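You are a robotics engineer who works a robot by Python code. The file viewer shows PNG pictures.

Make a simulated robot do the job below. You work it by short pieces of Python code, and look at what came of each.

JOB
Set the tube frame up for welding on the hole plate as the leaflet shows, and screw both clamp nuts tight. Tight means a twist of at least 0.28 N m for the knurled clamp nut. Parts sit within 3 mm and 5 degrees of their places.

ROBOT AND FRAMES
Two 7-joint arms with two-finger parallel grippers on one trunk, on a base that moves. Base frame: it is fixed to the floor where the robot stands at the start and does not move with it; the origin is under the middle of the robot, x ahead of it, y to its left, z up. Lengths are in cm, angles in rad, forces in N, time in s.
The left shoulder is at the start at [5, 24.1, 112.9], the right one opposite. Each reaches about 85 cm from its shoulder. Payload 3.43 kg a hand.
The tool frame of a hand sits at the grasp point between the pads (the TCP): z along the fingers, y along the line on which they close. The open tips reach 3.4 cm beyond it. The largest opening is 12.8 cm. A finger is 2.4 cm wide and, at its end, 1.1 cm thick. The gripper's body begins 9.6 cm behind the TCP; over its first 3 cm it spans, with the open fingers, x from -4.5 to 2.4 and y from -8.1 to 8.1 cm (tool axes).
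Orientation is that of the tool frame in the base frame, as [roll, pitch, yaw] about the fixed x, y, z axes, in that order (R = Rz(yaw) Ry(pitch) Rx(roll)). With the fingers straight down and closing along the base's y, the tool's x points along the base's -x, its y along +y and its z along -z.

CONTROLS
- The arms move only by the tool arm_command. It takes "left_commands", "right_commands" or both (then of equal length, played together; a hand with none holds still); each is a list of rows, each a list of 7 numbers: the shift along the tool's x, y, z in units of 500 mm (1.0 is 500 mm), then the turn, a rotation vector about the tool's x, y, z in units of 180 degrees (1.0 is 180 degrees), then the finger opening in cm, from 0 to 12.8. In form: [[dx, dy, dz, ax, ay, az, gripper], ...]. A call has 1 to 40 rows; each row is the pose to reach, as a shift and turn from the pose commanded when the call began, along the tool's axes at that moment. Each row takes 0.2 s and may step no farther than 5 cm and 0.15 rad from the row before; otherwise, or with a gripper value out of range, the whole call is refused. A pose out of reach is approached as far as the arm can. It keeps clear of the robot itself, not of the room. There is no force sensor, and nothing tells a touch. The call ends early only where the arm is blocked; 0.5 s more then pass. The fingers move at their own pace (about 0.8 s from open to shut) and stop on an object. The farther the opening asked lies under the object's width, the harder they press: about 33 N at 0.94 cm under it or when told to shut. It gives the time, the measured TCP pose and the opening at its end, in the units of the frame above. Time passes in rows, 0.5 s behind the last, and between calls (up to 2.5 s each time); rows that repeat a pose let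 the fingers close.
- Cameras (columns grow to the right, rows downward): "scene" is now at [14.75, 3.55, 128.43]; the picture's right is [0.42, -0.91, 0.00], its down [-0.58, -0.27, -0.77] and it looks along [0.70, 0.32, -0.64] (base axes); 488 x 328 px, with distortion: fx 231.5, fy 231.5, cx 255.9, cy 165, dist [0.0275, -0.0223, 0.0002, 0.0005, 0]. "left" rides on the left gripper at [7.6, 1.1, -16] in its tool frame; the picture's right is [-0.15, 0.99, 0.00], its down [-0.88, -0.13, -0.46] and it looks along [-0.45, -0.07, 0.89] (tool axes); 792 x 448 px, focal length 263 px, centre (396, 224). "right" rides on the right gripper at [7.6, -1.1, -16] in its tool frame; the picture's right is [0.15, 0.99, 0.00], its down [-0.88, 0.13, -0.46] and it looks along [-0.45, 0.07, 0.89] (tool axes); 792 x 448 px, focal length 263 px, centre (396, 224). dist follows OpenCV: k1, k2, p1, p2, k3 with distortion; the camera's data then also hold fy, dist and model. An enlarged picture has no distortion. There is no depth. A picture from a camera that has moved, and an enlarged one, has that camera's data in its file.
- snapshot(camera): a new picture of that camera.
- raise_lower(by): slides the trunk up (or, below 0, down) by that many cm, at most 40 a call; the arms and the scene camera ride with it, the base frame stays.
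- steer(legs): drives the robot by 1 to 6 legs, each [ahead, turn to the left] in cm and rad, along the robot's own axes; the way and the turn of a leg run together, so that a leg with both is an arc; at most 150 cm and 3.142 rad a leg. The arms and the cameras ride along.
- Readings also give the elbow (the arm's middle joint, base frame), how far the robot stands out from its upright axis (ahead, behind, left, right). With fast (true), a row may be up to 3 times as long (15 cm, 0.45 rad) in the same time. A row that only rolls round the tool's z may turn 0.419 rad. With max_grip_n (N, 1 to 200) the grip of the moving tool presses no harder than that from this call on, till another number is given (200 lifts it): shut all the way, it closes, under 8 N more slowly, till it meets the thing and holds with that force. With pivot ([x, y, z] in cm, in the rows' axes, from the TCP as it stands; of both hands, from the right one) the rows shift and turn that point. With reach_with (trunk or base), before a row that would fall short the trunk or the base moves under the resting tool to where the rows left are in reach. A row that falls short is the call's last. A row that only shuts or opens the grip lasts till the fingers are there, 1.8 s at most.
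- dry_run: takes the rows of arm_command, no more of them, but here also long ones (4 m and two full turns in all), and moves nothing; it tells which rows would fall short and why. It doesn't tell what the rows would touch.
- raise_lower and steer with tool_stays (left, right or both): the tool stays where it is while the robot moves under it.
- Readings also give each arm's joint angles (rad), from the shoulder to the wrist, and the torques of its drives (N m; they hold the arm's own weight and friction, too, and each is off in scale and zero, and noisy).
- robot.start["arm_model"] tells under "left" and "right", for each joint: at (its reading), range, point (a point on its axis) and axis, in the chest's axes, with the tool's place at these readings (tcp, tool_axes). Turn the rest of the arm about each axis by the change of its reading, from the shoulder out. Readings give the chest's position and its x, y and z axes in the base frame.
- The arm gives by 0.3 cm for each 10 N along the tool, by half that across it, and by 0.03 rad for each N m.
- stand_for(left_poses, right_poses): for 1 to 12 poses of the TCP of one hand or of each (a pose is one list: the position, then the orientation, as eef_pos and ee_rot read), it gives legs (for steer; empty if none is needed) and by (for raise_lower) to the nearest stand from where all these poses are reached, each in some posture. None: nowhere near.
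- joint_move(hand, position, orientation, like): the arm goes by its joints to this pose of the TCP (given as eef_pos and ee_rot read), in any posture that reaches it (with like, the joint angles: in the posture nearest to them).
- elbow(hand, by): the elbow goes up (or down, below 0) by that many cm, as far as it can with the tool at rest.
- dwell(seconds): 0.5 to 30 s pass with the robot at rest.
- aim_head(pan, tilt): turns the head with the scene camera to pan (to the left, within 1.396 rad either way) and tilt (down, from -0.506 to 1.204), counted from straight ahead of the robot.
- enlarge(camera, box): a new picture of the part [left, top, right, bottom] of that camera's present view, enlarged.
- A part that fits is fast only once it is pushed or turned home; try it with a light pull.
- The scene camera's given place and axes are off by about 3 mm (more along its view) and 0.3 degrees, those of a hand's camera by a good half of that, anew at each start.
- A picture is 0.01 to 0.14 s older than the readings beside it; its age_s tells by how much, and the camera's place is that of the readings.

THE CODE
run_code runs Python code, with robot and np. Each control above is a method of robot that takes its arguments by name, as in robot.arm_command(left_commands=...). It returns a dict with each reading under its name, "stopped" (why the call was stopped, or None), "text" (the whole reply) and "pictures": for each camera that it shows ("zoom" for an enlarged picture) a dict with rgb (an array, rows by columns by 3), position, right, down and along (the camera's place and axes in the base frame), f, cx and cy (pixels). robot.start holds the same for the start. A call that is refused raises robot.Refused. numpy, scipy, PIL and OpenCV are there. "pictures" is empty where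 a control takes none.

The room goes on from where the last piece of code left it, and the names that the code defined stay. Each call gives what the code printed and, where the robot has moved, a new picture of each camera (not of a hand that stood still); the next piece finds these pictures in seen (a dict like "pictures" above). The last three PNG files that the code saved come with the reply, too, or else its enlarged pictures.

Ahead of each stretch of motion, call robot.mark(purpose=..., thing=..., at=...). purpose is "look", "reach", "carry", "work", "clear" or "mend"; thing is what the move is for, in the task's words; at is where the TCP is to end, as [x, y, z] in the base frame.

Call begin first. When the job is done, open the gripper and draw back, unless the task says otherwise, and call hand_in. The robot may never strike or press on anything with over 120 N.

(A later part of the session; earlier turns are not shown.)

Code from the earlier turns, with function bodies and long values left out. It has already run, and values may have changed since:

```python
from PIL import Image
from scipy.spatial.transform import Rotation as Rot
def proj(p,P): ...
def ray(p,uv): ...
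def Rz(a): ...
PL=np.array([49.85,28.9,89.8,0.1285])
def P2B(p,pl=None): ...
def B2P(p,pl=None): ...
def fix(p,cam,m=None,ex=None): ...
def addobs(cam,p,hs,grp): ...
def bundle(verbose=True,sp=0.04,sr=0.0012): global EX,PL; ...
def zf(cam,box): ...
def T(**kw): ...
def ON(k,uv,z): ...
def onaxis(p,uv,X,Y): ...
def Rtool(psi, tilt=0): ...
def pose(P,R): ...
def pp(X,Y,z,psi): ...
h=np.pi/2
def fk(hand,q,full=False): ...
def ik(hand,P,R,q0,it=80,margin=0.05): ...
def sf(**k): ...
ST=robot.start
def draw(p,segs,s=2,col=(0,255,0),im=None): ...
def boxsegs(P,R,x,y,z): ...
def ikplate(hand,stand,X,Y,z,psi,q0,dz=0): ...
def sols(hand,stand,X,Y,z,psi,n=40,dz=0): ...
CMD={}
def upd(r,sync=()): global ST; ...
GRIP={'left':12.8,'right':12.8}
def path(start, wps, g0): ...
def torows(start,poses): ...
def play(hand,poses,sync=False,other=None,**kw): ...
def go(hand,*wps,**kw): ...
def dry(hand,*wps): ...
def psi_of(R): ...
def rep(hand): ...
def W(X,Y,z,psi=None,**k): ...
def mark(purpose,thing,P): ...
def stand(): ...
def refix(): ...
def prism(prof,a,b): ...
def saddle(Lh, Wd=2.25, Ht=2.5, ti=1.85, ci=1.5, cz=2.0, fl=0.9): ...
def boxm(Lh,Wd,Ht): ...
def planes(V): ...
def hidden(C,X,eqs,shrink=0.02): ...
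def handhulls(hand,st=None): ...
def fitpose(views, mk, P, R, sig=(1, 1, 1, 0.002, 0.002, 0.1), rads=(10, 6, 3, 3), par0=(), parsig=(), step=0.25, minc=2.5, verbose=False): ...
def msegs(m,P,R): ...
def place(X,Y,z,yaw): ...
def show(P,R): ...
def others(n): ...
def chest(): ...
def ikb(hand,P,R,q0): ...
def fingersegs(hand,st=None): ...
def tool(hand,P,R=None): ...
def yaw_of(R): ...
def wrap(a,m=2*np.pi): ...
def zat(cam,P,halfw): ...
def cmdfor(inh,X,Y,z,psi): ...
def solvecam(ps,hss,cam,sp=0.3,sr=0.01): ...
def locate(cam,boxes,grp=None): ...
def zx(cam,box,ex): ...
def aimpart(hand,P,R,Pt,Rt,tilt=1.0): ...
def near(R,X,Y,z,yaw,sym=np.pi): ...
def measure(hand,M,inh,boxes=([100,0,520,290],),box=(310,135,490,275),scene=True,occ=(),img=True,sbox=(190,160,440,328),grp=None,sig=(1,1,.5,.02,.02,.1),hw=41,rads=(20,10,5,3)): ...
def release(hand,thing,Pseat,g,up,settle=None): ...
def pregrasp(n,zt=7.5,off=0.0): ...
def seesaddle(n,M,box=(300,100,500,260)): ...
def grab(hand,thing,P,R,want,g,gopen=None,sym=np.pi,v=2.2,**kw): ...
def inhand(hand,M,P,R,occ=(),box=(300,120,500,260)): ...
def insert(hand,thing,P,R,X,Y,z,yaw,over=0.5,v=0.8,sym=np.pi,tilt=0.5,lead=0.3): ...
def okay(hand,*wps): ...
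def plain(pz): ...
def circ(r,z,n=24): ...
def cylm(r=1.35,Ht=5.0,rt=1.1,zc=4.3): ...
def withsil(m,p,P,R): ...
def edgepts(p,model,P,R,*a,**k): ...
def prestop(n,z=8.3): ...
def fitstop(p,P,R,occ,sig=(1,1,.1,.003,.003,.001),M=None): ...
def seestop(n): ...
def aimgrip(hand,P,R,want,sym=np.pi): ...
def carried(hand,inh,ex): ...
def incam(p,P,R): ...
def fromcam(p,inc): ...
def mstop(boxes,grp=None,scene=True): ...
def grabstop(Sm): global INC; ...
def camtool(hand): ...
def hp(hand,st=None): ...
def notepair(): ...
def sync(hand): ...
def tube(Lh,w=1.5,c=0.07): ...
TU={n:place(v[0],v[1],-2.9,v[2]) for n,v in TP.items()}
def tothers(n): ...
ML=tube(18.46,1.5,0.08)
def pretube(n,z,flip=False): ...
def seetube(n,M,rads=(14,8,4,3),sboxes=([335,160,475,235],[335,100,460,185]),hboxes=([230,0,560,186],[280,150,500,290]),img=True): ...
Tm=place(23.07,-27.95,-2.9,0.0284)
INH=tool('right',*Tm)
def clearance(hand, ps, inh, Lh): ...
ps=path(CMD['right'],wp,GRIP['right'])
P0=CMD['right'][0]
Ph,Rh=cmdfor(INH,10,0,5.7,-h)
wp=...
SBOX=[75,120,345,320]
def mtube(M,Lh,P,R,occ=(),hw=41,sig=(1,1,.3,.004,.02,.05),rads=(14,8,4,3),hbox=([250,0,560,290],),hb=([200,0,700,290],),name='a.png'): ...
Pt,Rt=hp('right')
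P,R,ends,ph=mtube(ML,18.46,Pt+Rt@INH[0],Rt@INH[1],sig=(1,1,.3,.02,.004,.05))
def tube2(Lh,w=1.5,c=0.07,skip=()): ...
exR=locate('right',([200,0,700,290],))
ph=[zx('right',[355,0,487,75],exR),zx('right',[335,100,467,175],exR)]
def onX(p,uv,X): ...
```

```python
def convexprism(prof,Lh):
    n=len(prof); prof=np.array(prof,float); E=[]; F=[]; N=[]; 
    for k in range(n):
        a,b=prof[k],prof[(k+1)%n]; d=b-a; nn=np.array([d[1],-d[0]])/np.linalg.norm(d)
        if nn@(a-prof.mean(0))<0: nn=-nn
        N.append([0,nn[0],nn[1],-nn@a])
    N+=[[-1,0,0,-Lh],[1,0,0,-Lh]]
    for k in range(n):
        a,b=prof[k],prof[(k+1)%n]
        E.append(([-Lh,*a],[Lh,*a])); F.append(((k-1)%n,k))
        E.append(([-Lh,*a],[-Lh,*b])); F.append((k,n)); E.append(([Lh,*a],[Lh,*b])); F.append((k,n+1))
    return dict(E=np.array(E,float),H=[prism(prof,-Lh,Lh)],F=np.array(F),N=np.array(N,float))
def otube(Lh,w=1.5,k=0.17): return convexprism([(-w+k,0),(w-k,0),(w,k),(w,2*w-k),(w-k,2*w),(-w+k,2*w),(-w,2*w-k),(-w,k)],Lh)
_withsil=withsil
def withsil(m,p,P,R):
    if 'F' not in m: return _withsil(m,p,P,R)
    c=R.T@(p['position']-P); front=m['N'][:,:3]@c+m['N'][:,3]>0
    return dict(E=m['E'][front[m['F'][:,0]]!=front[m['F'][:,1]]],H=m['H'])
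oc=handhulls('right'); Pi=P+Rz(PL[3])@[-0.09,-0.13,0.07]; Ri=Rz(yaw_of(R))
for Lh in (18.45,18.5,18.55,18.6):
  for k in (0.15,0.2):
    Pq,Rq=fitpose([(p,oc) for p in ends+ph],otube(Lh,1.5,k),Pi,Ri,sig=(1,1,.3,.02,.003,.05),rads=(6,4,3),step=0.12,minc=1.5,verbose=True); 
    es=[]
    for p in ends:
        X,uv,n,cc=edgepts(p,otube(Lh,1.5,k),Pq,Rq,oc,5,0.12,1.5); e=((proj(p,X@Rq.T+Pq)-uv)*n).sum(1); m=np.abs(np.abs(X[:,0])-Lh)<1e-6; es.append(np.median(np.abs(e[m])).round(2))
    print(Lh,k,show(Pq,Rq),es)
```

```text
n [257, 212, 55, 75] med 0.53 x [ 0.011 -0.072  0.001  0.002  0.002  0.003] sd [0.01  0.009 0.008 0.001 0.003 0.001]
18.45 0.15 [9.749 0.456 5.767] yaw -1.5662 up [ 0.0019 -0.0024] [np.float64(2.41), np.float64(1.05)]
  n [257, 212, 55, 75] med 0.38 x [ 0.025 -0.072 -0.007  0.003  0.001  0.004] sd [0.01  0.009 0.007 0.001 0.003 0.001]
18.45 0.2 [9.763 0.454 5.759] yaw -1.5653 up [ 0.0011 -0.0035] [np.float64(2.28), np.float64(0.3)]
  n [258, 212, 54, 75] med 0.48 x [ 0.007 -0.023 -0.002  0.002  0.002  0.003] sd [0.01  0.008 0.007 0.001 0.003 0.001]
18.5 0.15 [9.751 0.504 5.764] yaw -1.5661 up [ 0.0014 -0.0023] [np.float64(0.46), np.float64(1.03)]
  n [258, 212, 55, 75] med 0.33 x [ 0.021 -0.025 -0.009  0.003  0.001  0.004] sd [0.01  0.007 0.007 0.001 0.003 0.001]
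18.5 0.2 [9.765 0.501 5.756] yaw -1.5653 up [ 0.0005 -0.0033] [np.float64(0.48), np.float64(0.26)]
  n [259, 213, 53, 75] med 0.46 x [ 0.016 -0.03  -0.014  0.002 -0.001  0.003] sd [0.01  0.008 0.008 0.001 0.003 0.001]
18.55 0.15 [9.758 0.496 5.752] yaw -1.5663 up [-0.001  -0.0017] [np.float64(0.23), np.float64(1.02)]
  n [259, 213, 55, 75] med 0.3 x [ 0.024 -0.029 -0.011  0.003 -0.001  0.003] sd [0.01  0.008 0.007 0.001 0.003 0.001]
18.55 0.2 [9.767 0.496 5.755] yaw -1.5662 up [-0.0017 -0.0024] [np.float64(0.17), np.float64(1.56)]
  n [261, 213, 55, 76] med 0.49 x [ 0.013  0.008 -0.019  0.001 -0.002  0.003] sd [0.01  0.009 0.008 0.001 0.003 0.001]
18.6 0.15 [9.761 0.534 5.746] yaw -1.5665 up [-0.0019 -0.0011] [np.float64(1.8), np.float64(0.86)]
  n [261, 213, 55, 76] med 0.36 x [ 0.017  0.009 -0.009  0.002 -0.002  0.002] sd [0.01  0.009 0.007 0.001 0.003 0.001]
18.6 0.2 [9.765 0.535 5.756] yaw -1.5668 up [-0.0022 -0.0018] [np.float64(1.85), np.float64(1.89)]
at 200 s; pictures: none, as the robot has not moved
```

```python
ML=otube(18.51,1.5,0.2); MT=otube(8.41,1.5,0.2)
P,R=fitpose([(p,oc) for p in ends+ph],ML,Pi,Ri,sig=(1,1,.3,.02,.003,.05),rads=(6,4,3),step=0.12,minc=1.5); print(show(P,R))
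INC=incam(ph[0],P,R)
def mtube(M,Lh,hw=41,sig=(.2,.2,.2,.005,.005,.005),rads=(8,5,3),hb=([200,0,700,290],),hbox=([355,0,487,75],[335,100,467,175]),occ=(),inc=None):
    exS=locate('scene',(SBOX,)); exR=locate('right',hb); oc=handhulls('right')+list(occ)
    ph=[zx('right',list(b),exR) for b in hbox]; P,R=fromcam(ph[0],inc or INC); print(' carried',show(P,R))
    ends=[fix(zat('scene',P+R@np.array([s*(Lh-2),0,1.5]),hw)['raw'],'scene',None,exS) for s in (-1,1)]
    P,R=fitpose([(p,oc) for p in ends+ph],M,P,R,sig=sig,rads=rads,step=0.12,minc=1.5,verbose=True); print(' fit',show(P,R))
    dr=lambda p,s:draw(p,msegs(withsil(M,p,P,R),P,R),s)
    Image.fromarray(np.vstack([np.hstack([dr(p,1.6)[:520,:780] for p in ends]),np.hstack([dr(p,1)[:,6:786] for p in (ph[0],ph[-1])])])).save('a.png')
    return P,R
Pn,Rn=aimpart('right',P,R,*near(R,10,0,3.1,h),tilt=0.5); mark('carry','long tube',Pn)
go('right',dict(P=np.r_[Pn[:2],CMD['right'][0][2]-0.4],R=Rn,v=.5),dict(P=Pn,v=0.7))
P,R=mtube(ML,18.5)
```

```text
[9.766 0.505 5.755] yaw -1.5655 up [-0.0003 -0.0031]
right t 201.8 plate [ 9.98 -0.35  7.21] psi -1.577 err [-0.03  0.15  0.05] [ 0.0014  0.0008 -0.0009] w 2.99 
   q [1.887, 0.583, -1.84, 1.47, -1.3, 1.511, -0.024] tq [19.4, 0.14, 9.63, -1.87, 0.03, -0.01, 0.04]
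scene holes [28] rms 0.05 ex [-0.001 -0.    -0.012  0.001  0.     0.   ]
right holes [11] rms 0.06 ex [ 0.023 -0.337 -0.109  0.001 -0.002  0.001]
 carried [10.101 -0.035  3.082] yaw -1.5738 up [ 0.0011 -0.0022]
  n [257, 223, 55, 75] med 0.32 x [-0.007 -0.026 -0.001  0.002  0.002 -0.   ] sd [0.013 0.007 0.008 0.001 0.004 0.001]
 fit [10.091 -0.06   3.081] yaw -1.5739 up [ 0.0029 -0.0044]
at 202 s; pictures: scene, right, a.png
```

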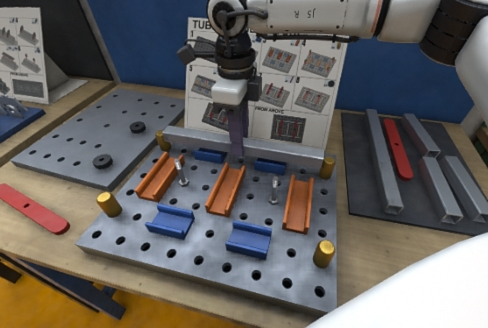

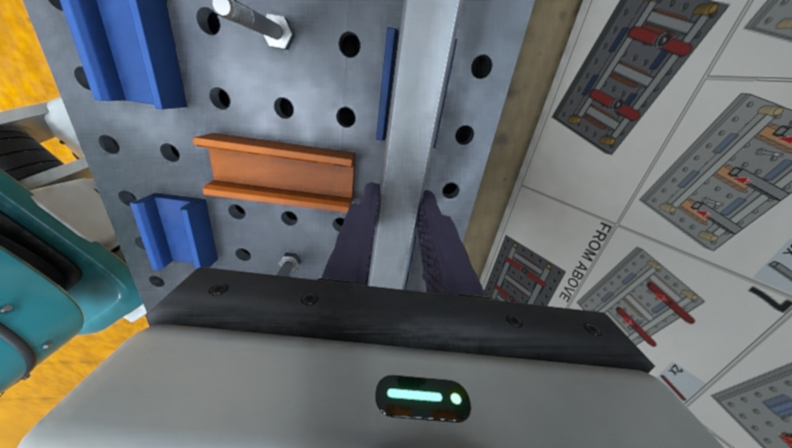

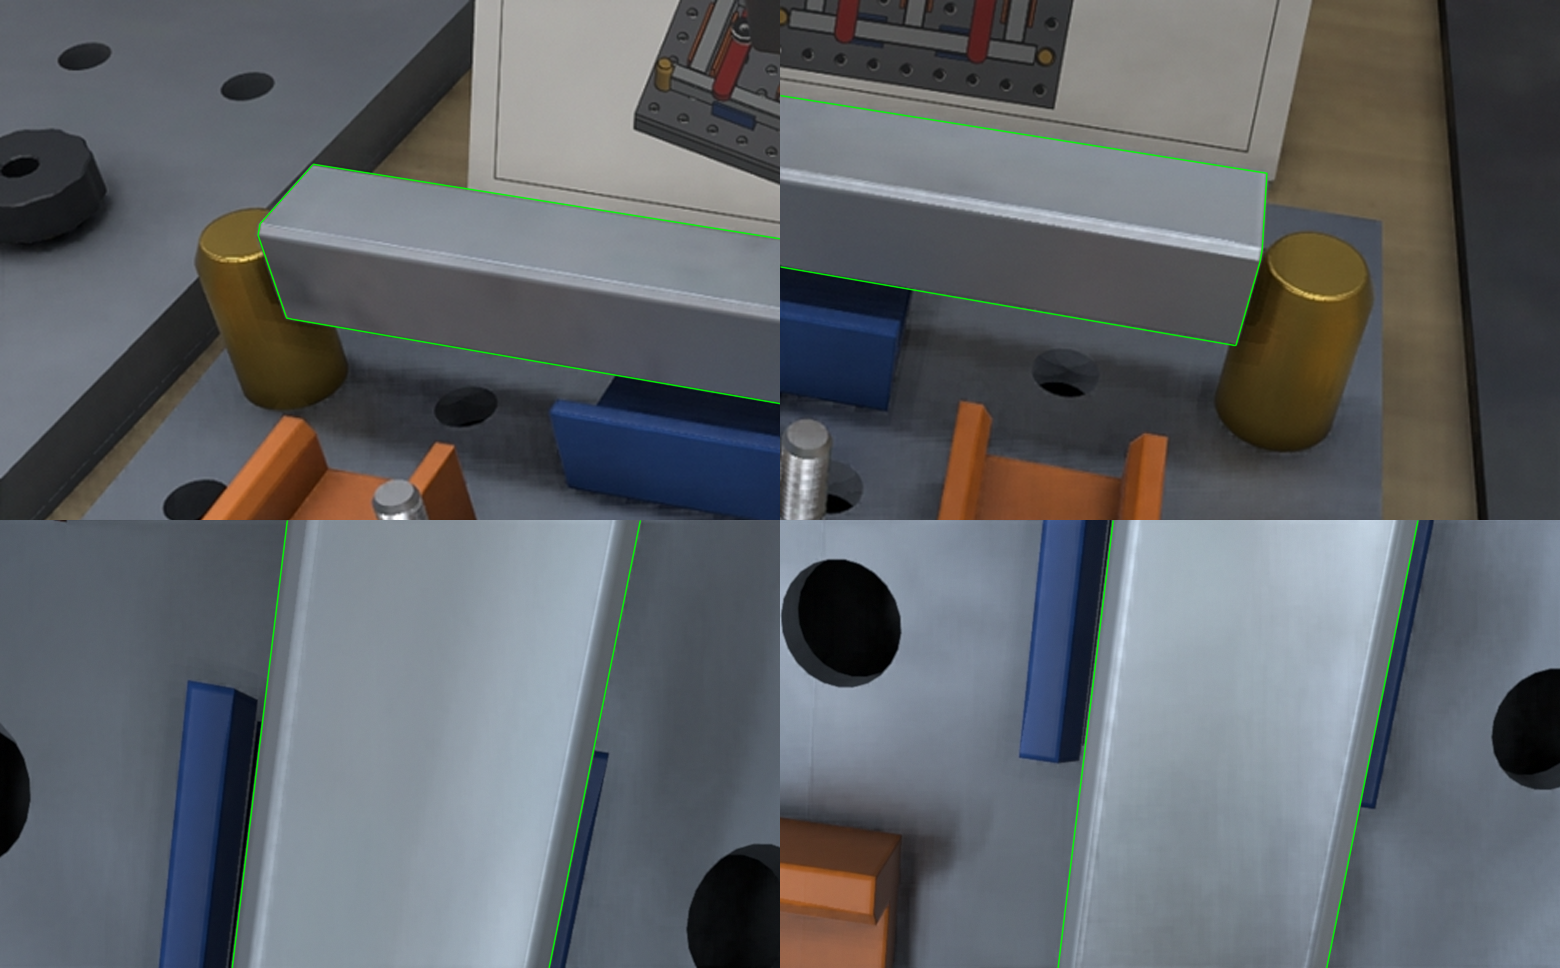

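```python
Pseat=insert('right','long tube',P,R,10.1,0,1.0,h,over=0.35,v=0.7,tilt=0.6)
P,R=mtube(ML,18.5)
```

```text
right t 202.8 plate [ 9.83 -0.2   4.97] psi -1.579 err [-0.19  0.22  0.24] [ 0.0047  0.0024 -0.006 ] w 2.99 
   q [1.847, 0.581, -1.852, 1.475, -1.33, 1.471, -0.016] tq [16.9, -1.13, 8.29, -1.31, 0.28, -0.52, 0.02]
scene holes [25] rms 0.04 ex [-0.023 -0.025  0.046 -0.001  0.     0.   ]
right holes [8] rms 0.04 ex [ 0.101 -0.31  -0.151  0.     0.    -0.001]
 carried [10.068  0.116  0.892] yaw -1.5736 up [-0.0003 -0.0024]
  n [208, 199, 55, 75] med 0.18 x [-0.019 -0.037 -0.    -0.     0.003 -0.001] sd [0.014 0.008 0.008 0.001 0.004 0.001]
 fit [10.044  0.082  0.892] yaw -1.5742 up [ 0.0025 -0.0024]
at 203 s; pictures: scene, right, a.png
```

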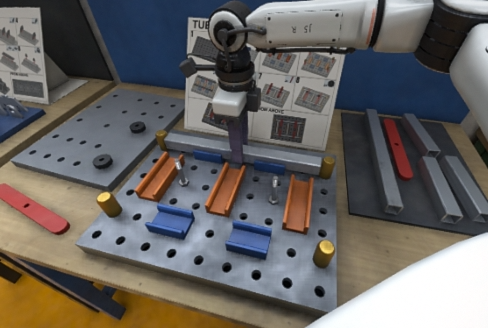

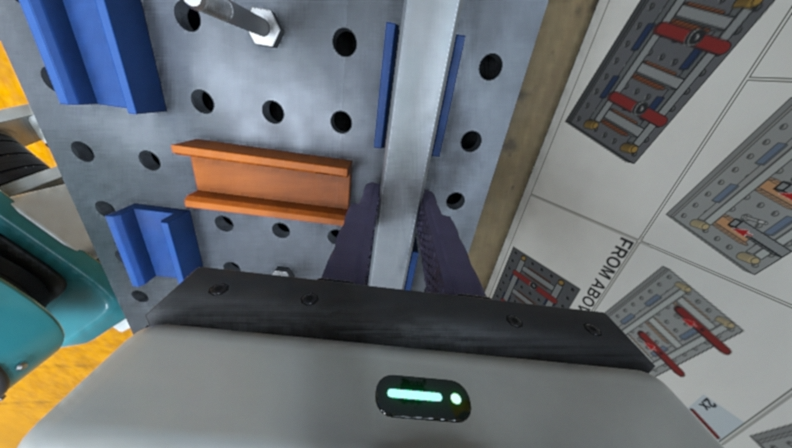

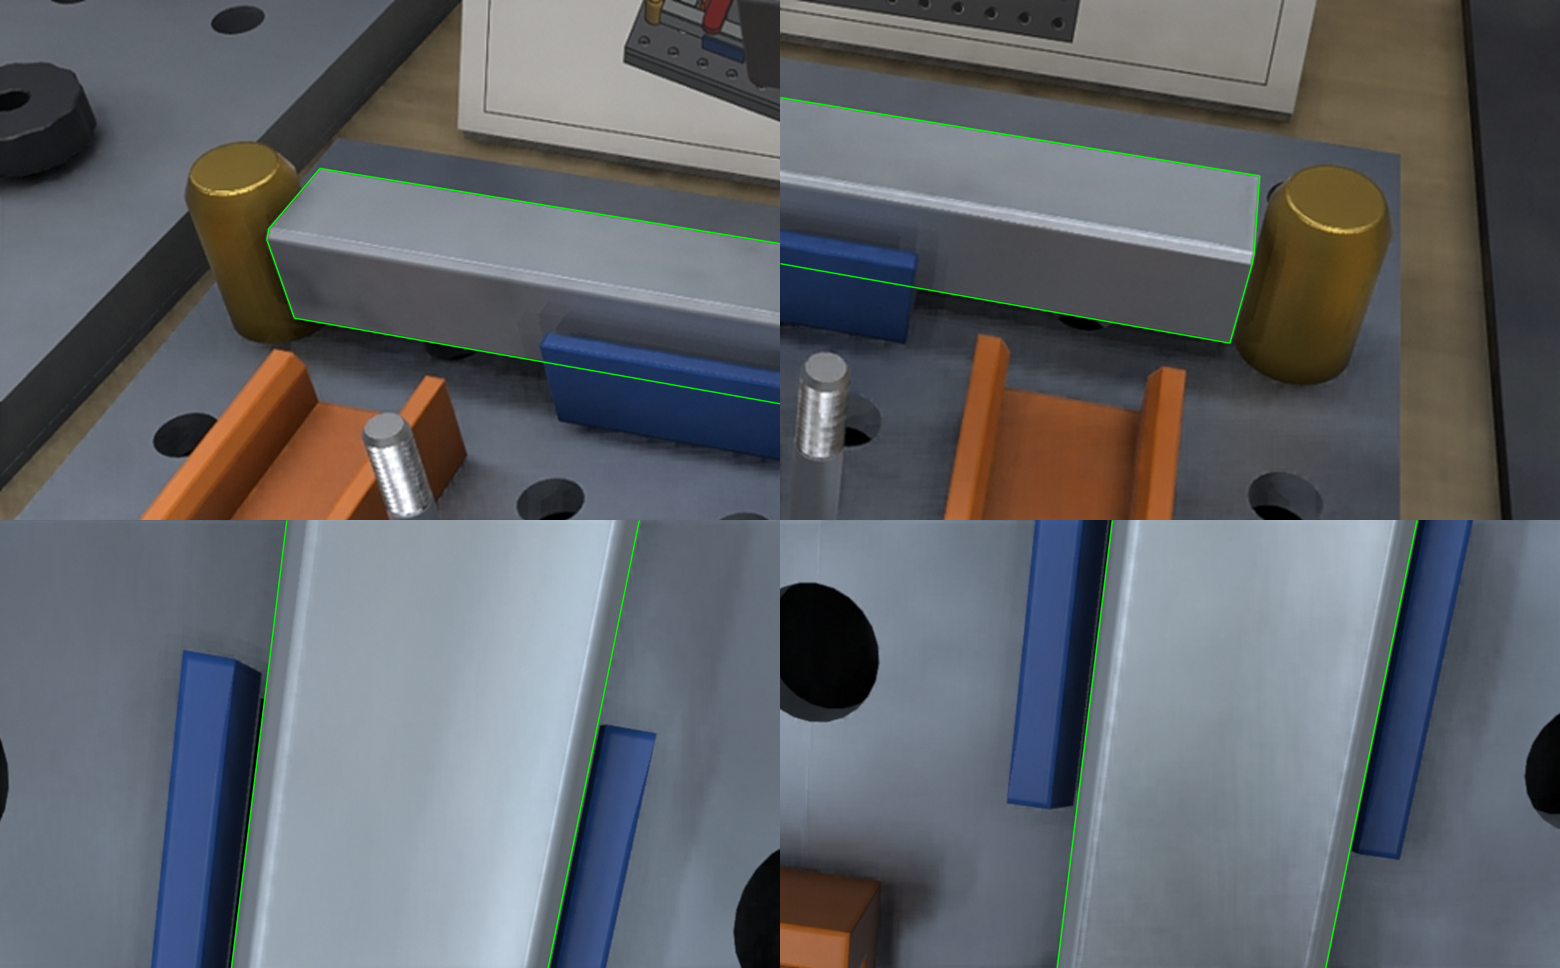

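```python
DONE={'T1':(P,R)}; TU.pop('T1')
release('right','long tube',Pseat+[0,0,-0.12],4.2,5.2); notepair()
Pg,Rg=pretube('T2',5.6); mark('reach','long tube',Pg)
wp=[dict(P=P2B([16,-24,10.5]),R=Rtool(-0.3+PL[3]),r=6),dict(P=Pg+[0,0,1.5],R=Rg,r=2),dict(P=Pg,v=2)]
okay('right',*wp); go('right',*wp); notepair()
def seetube(n,M,sboxes=([335,160,475,235],[335,100,460,185]),hboxes=([300,0,520,124],[300,110,520,234]),zt=-2.95,sx=.1):
    exS=locate('scene',([75,120,345,320],)); oc=tothers(n)+handhulls('right')
    ps=[zx('scene',b,exS) for b in sboxes]; ph=[zf('right',b) for b in hboxes]
    P0=np.r_[TU[n][0][:2],PL[2]+zt]; R0=Rz(yaw_of(TU[n][1]))
    Ps,Rs=fitpose([(p,oc) for p in ps],M,P0,R0,sig=(1,1,.003,.001,.001,.1),rads=(10,6,3),step=.12,verbose=True); print('scene',show(Ps,Rs))
    P,R=fitpose([(p,oc) for p in ph],M,Ps,Rs,sig=(sx,1,.02,.002,.002,.1),rads=(20,10,4),step=.12,minc=1.5,verbose=True); print('hand',show(P,R),tool('right',P).round(2))
    Image.fromarray(np.hstack([draw(p,msegs(withsil(M,p,P,R),P,R)+fingersegs('right'),1) for p in ph])).save('a.png')
    Image.fromarray(np.hstack([draw(p,msegs(withsil(M,p,Ps,Rs),Ps,Rs),1.5)[:490,:730] for p in ps])).save('b.png')
    return P,R
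Tm=seetube('T2',ML)
```

```text
right t 205.4 plate [ 9.94 -0.3  10.18] psi -1.579 err [-0.08  0.13  0.03] [ 0.004   0.0026 -0.0056] w 4.19 
   q [1.92, 0.572, -1.805, 1.435, -1.276, 1.574, -0.038] tq [14.13, -0.85, 6.01, -1.59, 0.02, -0.14, -0.02]
right t 209.2 plate [ 22.96 -33.44   5.54] psi 0.028 err [-0.24  0.26 -0.06] [ 0.0014  0.0012 -0.0003] w 4.19 
   q [1.883, 1.429, -1.78, 1.574, -1.525, 1.67, -2.332] tq [7.79, -3.17, 6.48, 0.16, 0.03, -0.05, 0.05]
scene holes [25] rms 0.03 ex [ 0.009 -0.004  0.009  0.    -0.     0.   ]
  n [348, 422] med 0.08 x [ 0.245 -0.055 -0.    -0.    -0.    -0.   ] sd [0.023 0.005 0.003 0.001 0.001 0.001]
scene [ 23.427 -33.628  -2.95 ] yaw 0.0287 up [-0.0004  0.0003]
  n [124, 177] med 0.31 x [ 0.005  0.105  0.068  0.     0.003 -0.001] sd [0.1   0.017 0.017 0.002 0.002 0.   ]
hand [ 23.445 -33.524  -2.882] yaw 0.0275 up [ 0.0028 -0.0004] [-0.49 -0.11  8.42]
at 209 s; pictures: scene, right, a.png, b.png
```

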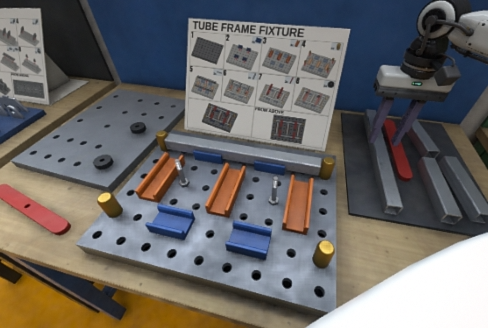

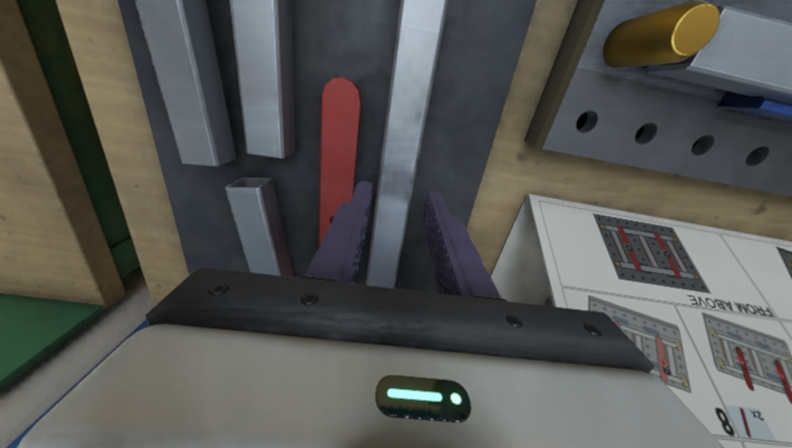

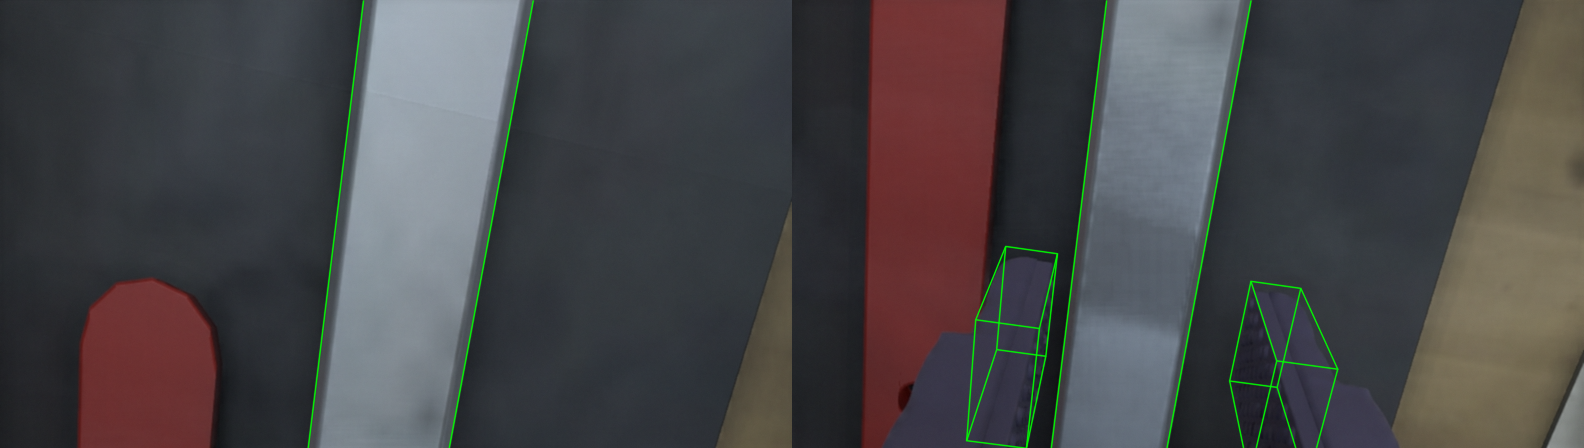

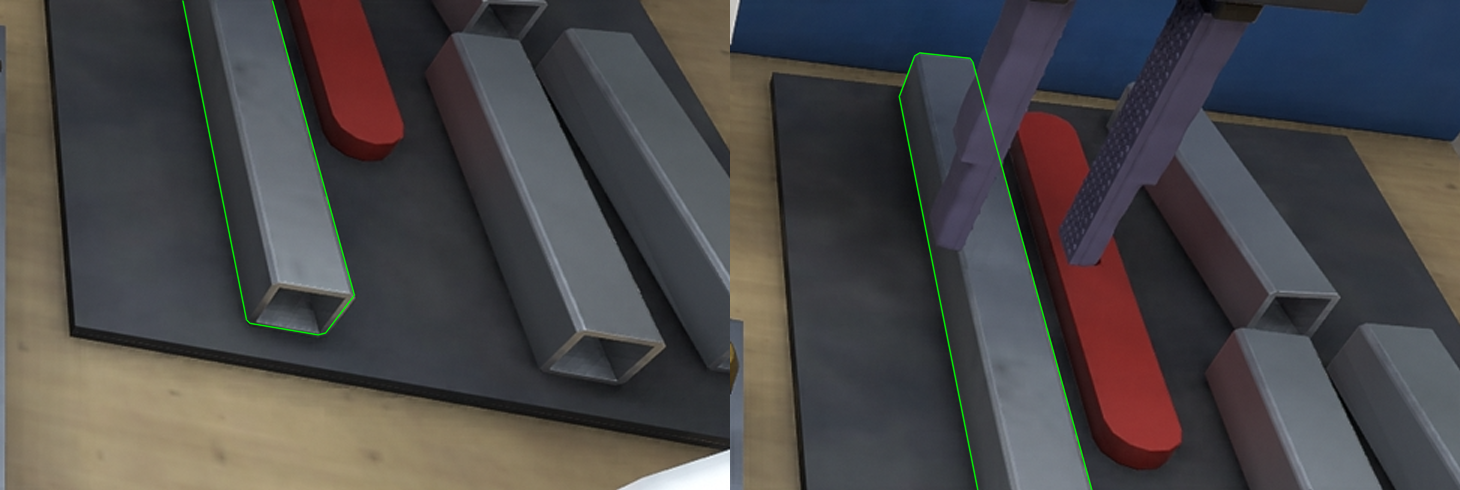

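```python
grab('right','long tube',*Tm,(0,0.15,4.0),1.6,v=1.8); notepair()
assert 2.8<ST['right_gripper_width']<3.1
INH=tool('right',*Tm); print(INH[0]); INH[0][1]=0.13
p=zf('right',[335,100,467,175]); Pt,Rt=hp('right'); INC=incam(p,Pt+Rt@INH[0],Rt@INH[1])
Ph,Rh=cmdfor(INH,-10,0,5.6,-h); Ph=Ph-(hp('right')[0]-CMD['right'][0])*[.7,.7,0]; P0=CMD['right'][0]
wp=[dict(P=P0+[0,0,2.0],v=1.5),dict(P=P0+Rz(PL[3])@[-3,0,12.2],r=3),dict(P=P2B([3,-22,13.4]),R=Rtool(-0.95+PL[3]),r=6,w=0.11),dict(P=P2B([-9.5,-3,13.4]),R=Rh,r=3,w=0.11),dict(P=Ph+[0,0,2.0],r=2),dict(P=Ph,v=1.5)]
ps=path(CMD['right'],wp,GRIP['right']); cl=clearance('right',ps,INH,18.5); print(len(ps),cl); assert cl.min()>0.7
okay('right',*wp)
mark('carry','long tube',Ph)
go('right',*wp); notepair()
P,R=mtube(ML,18.5,sig=(.4,.4,.3,.01,.005,.01),rads=(16,10,5,3),hb=([250,0,720,290],))
```

```text
right t 211.0 plate [ 23.77 -33.74   1.21] psi 0.027 err [0.08 0.19 0.04] [-0.0019 -0.0007 -0.001 ] w 2.96 
   q [1.791, 1.428, -1.815, 1.555, -1.539, 1.546, -2.349] tq [8.2, -2.34, 6.63, 0.43, 0.23, -0.22, 0.02]
[0.31643383 0.23358757 4.09349427]
23 [2.5 0.7 9. ]
Traceback (most recent call last):
  File "code80", line 8, in <module>
    ps=path(CMD['right'],wp,GRIP['right']); cl=clearance('right',ps,INH,18.5); print(len(ps),cl); assert cl.min()>0.7
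                                                                                                         ^^^^^^^^^^^^
AssertionError
at 211 s; pictures: scene, right, 534_zoom.png
```

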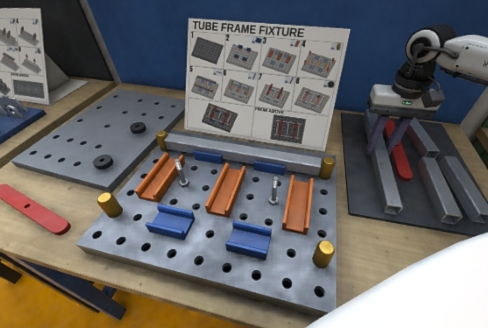

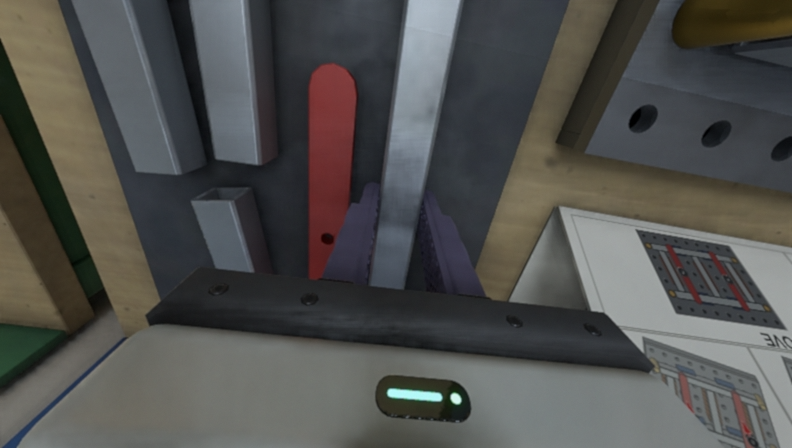

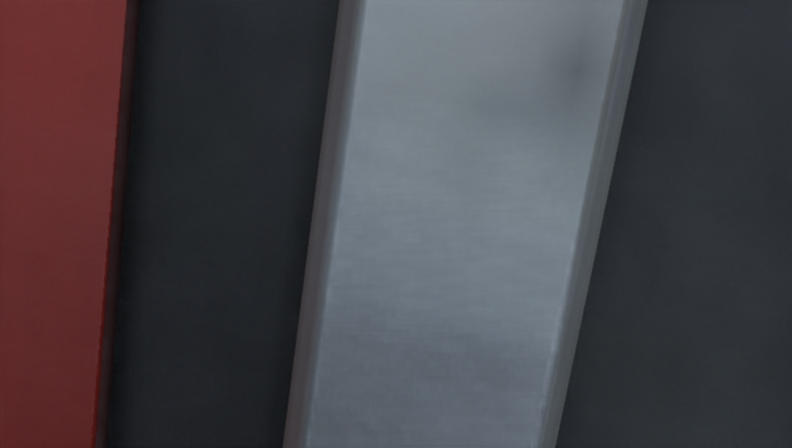

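```python
Ph=Ph+[0,0,0.2]; wp[-2]['P']=Ph+[0,0,2]; wp[-1]['P']=Ph
okay('right',*wp)
mark('carry','long tube',Ph)
go('right',*wp); notepair()
P,R=mtube(ML,18.5,sig=(.4,.4,.3,.01,.005,.01),rads=(16,10,5,3),hb=([250,0,720,290],))
```

```text
right t 216.2 plate [-10.39  -0.02   9.66] psi -1.574 err [-0.2   0.43 -0.24] [ 0.      0.0035 -0.003 ] w 2.97 
   q [2.047, 0.405, -1.785, 1.925, -1.162, 1.415, 0.569] tq [14.26, 1.71, 8.6, -2.93, 0.03, -0.12, 0.03]
scene holes [17] rms 0.04 ex [-0.011 -0.007  0.016  0.    -0.     0.   ]
right holes [10] rms 0.05 ex [ 0.068 -0.238 -0.19  -0.002  0.003  0.002]
 carried [-10.171   0.584   5.635] yaw -1.5731 up [-0.0026 -0.0023]
  n [92, 178, 54, 72] med 0.5 x [ 0.132 -0.023 -0.081  0.014 -0.006  0.011] sd [0.011 0.007 0.013 0.001 0.003 0.001]
 fit [-10.043   0.545   5.555] yaw -1.5625 up [-0.0107 -0.015 ]
at 216 s; pictures: scene, right, a.png
```

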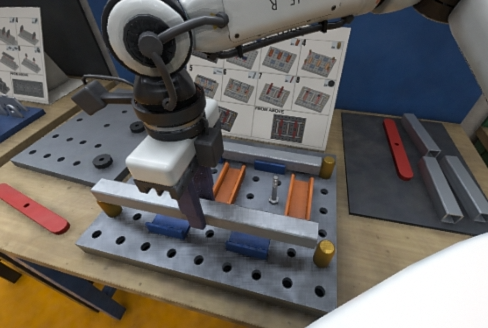

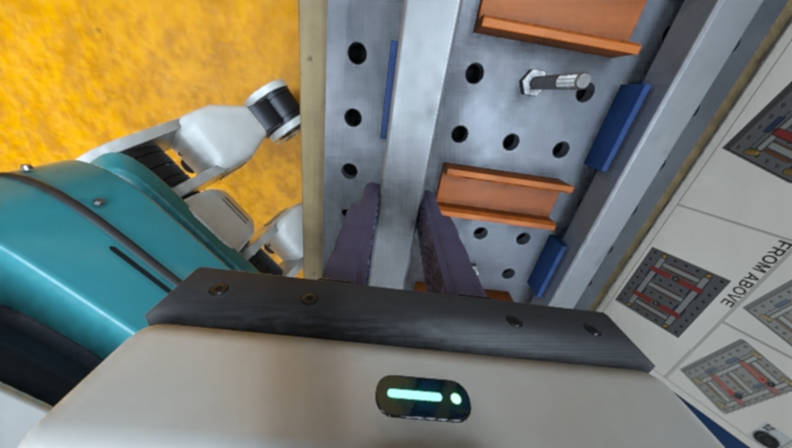

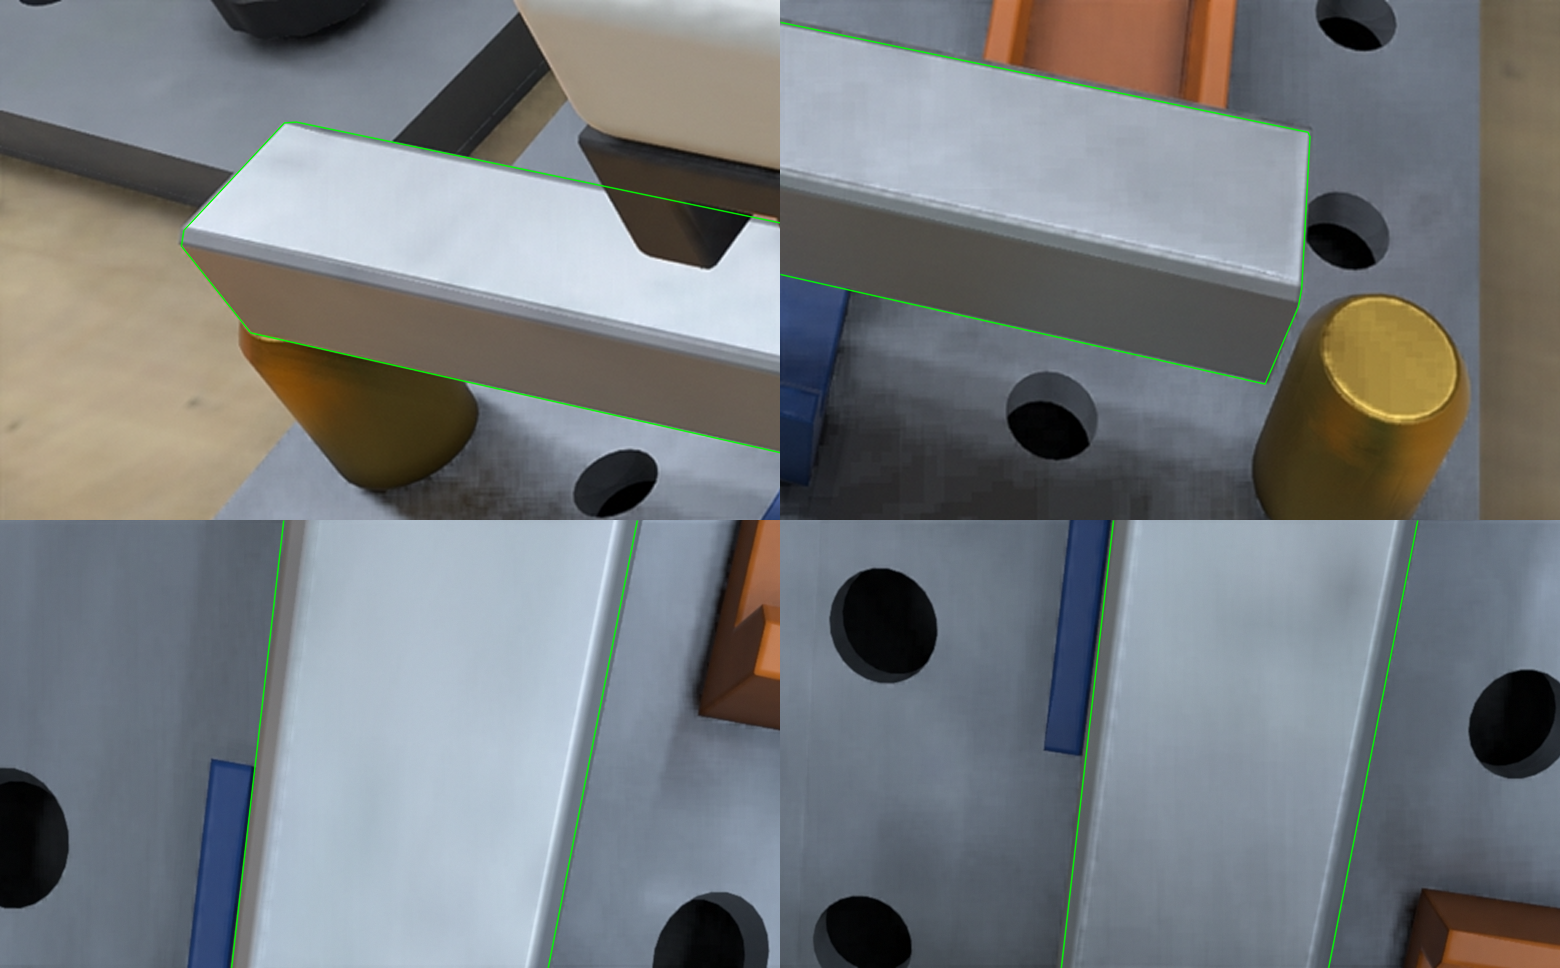

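```python
exR=locate('right',([250,0,720,290],)); p=zx('right',[335,100,467,175],exR)
for yaw,tl in ((-1.568,0),(-1.568,0.008)):
    Ri=Rot.from_rotvec(Rz(PL[3])@[tl,0,0]).as_matrix()@Rz(yaw+PL[3]); INC=incam(p,P2B([-10.07,0.55,5.62]),Ri)
    P,R=mtube(ML,18.5,sig=(.4,.4,.3,.01,.004,.01),rads=(5,4,3,2),hb=([250,0,720,290],))
```

```text
right holes [10] rms 0.05 ex [ 0.066 -0.238 -0.189 -0.002  0.003  0.002]
scene holes [17] rms 0.04 ex [-0.01  -0.008  0.016  0.    -0.     0.   ]
right holes [10] rms 0.05 ex [ 0.066 -0.238 -0.189 -0.002  0.003  0.002]
 carried [-10.07   0.55   5.62] yaw -1.5680 up [0. 0.]
  n [92, 178, 55, 72] med 0.43 x [ 0.014 -0.004 -0.054  0.015 -0.005  0.005] sd [0.009 0.006 0.012 0.001 0.003 0.001]
 fit [-10.057   0.545   5.566] yaw -1.5629 up [-0.0071 -0.0143]
scene holes [17] rms 0.04 ex [-0.011 -0.008  0.017  0.    -0.     0.   ]
right holes [10] rms 0.05 ex [ 0.066 -0.238 -0.189 -0.002  0.003  0.002]
 carried [-10.07   0.55   5.62] yaw -1.5680 up [-0.    -0.008]
  n [92, 179, 55, 72] med 0.44 x [ 0.012 -0.002 -0.047  0.008 -0.006  0.005] sd [0.009 0.006 0.011 0.001 0.003 0.001]
 fit [-10.058   0.546   5.573] yaw -1.5628 up [-0.0069 -0.0147]
at 216 s; pictures: a.png
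```

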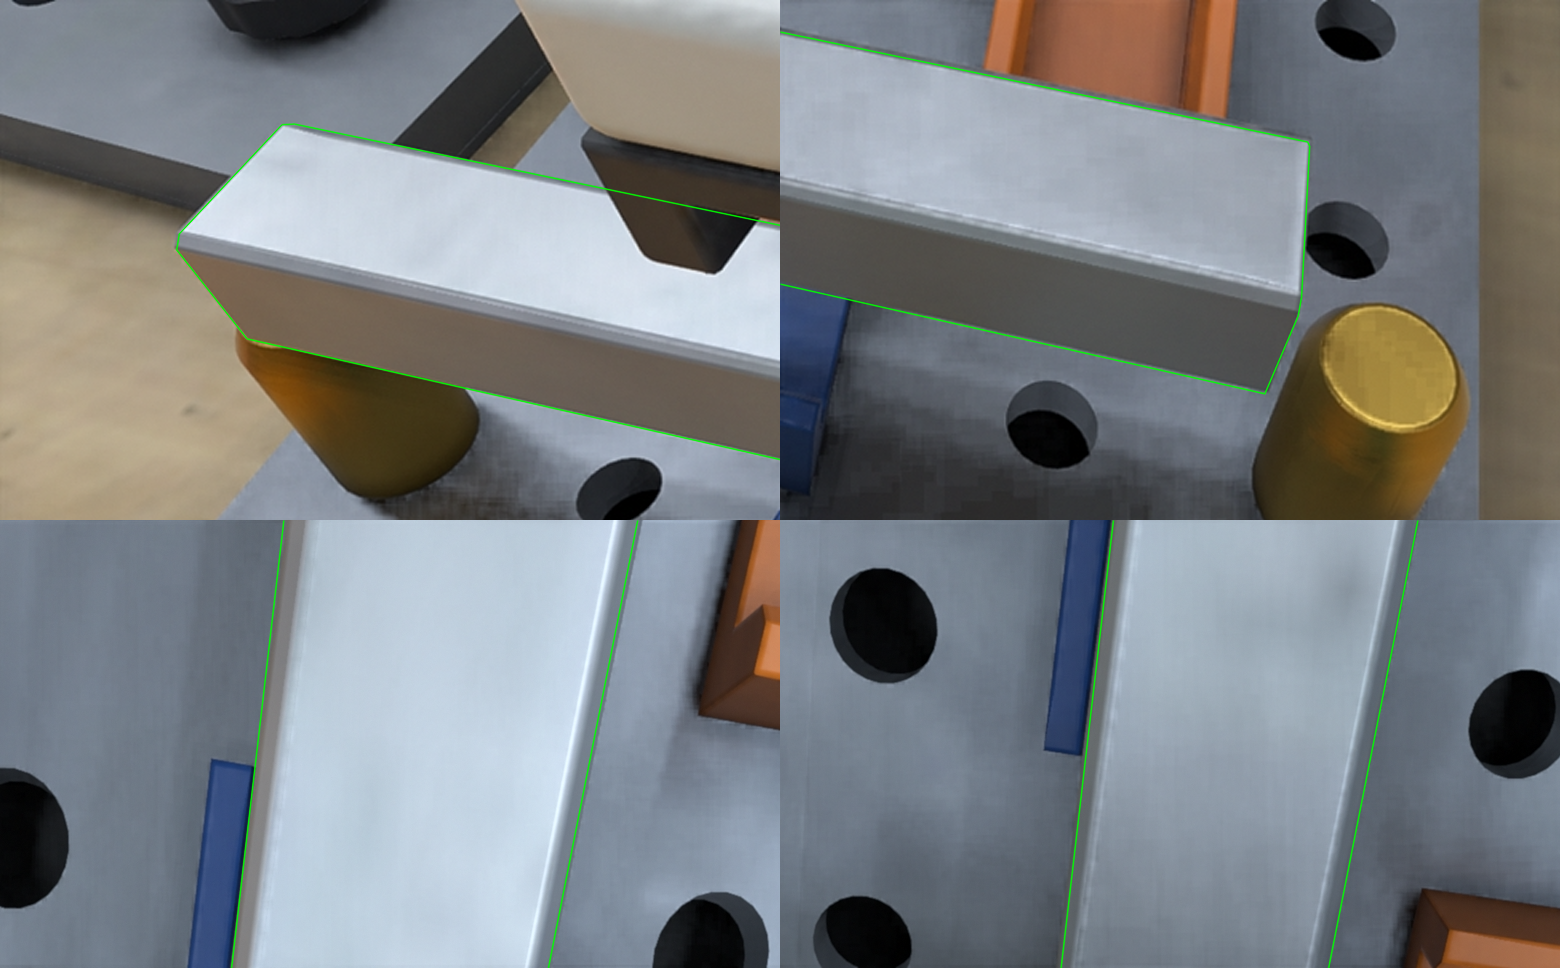

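```python
R=Rot.from_rotvec(Rz(PL[3])@[0.012,-0.003,0]).as_matrix()@Rz(-1.565+PL[3]); P=P2B([-10.05,0.55,5.58]); INC=incam(p,P,R)
Pn,Rn=aimpart('right',P,R,*near(R,-10.03,0,3.15,h),tilt=0.8); mark('carry','long tube',Pn)
go('right',dict(P=np.r_[Pn[:2],CMD['right'][0][2]-0.3],R=Rn,v=.5),dict(P=Pn,v=0.7))
P,R=mtube(ML,18.5,sig=(.2,.2,.2,.005,.004,.005),rads=(5,4,3,2),hb=([250,0,720,290],))
```

```text
right t 217.7 plate [-9.96 -0.54  7.27] psi -1.578 err [ 0.21  0.42 -0.2 ] [-0.     -0.0022 -0.0017] w 2.97 
   q [2.011, 0.414, -1.819, 1.957, -1.211, 1.379, 0.59] tq [14.23, 0.94, 8.71, -2.78, 0.01, -0.15, 0.05]
scene holes [13] rms 0.04 ex [-0.004 -0.006  0.017  0.     0.     0.   ]
right holes [10] rms 0.05 ex [-0.074 -0.233 -0.156  0.    -0.001  0.   ]
 carried [-9.83  -0.027  3.15 ] yaw -1.5699 up [-0.0018 -0.0037]
  n [116, 182, 55, 70] med 0.41 x [-0.02  -0.02  -0.045  0.005  0.001  0.002] sd [0.009 0.006 0.012 0.001 0.003 0.001]
 fit [-9.853 -0.044  3.105] yaw -1.5683 up [-0.0018 -0.0085]
at 218 s; pictures: scene, right, a.png
```

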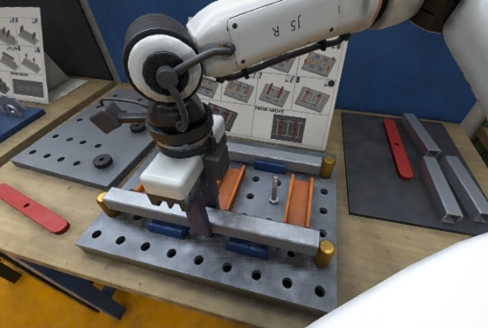

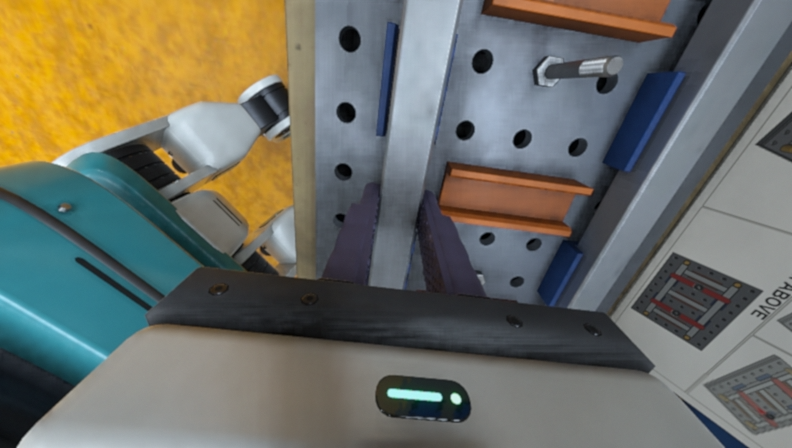

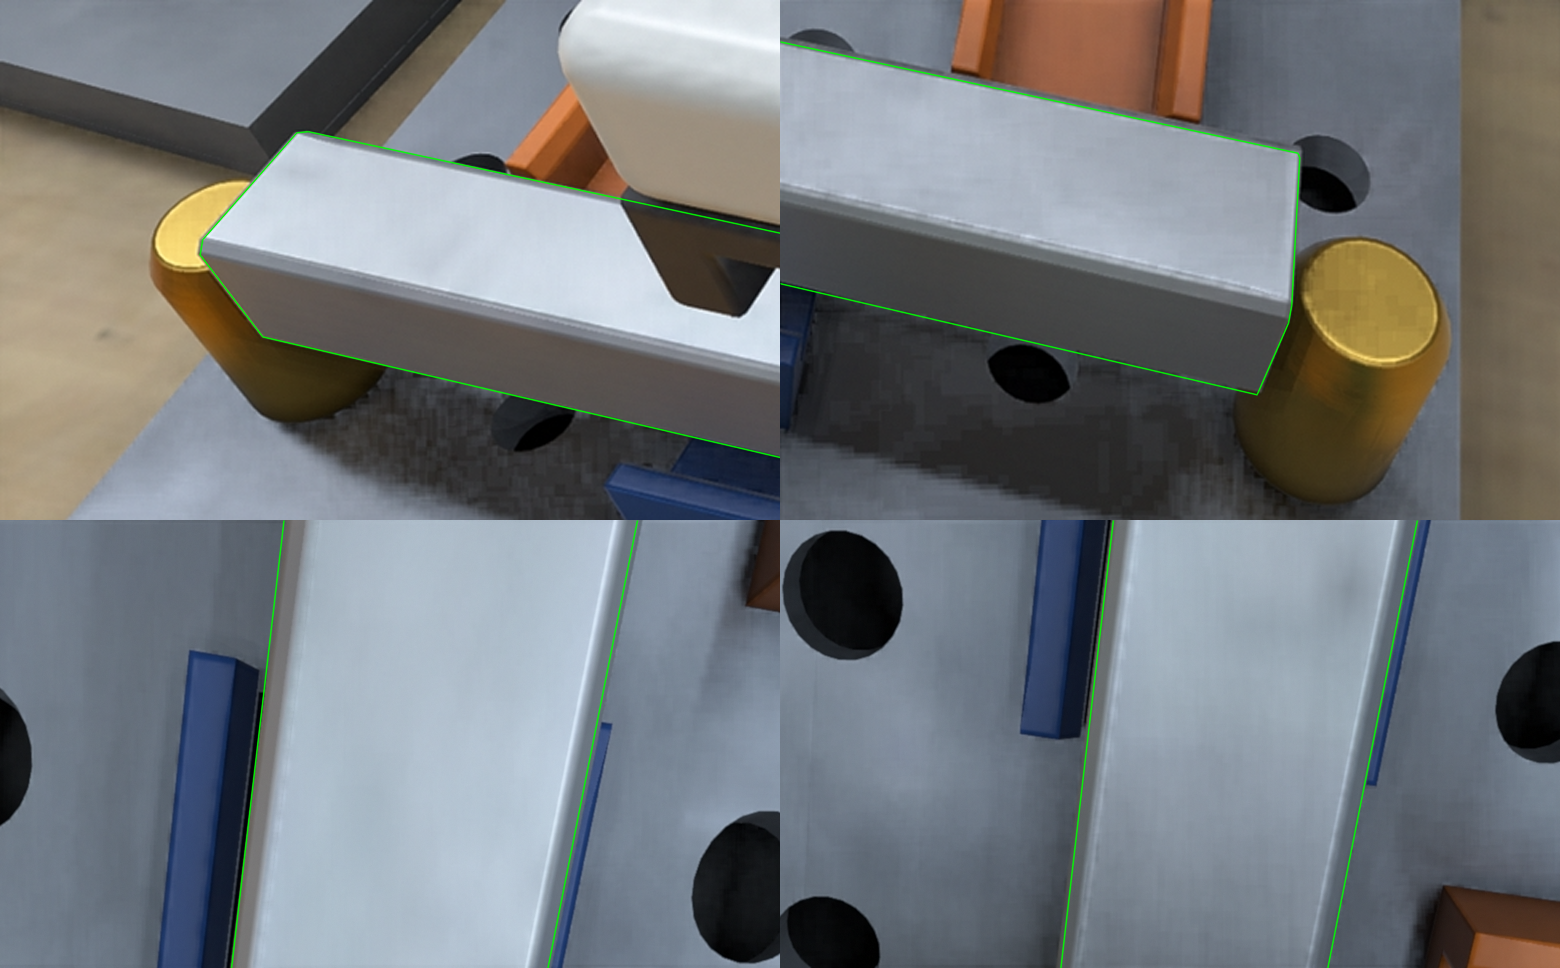

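```python
Pseat=insert('right','long tube',P,R,-10.12,0,0.92,h,over=0.3,v=0.7,tilt=0.6)
P,R=mtube(ML,18.5,sig=(.2,.2,.2,.005,.004,.005),rads=(5,4,3,2),hb=([250,0,720,290],))
```

```text
right t 218.9 plate [-10.3   -0.64   4.97] psi -1.579 err [ 0.13  0.25 -0.02] [ 0.0032 -0.0065  0.0007] w 2.97 
   q [1.972, 0.403, -1.85, 1.976, -1.265, 1.34, 0.613] tq [12.78, -0.12, 8.89, -1.21, 0.97, -0.96, 0.11]
scene holes [17] rms 0.04 ex [ 0.008  0.001  0.018  0.    -0.     0.   ]
right holes [9] rms 0.06 ex [ 0.081 -0.277 -0.153  0.001  0.001 -0.002]
 carried [-9.981 -0.058  0.82 ] yaw -1.5677 up [-0.0056 -0.0026]
  n [124, 190, 54, 75] med 0.43 x [-0.006  0.007 -0.048  0.008 -0.002  0.002] sd [0.009 0.006 0.013 0.001 0.003 0.001]
 fit [-9.987 -0.05   0.772] yaw -1.5657 up [-0.0084 -0.01  ]
at 219 s; pictures: scene, right, a.png
```

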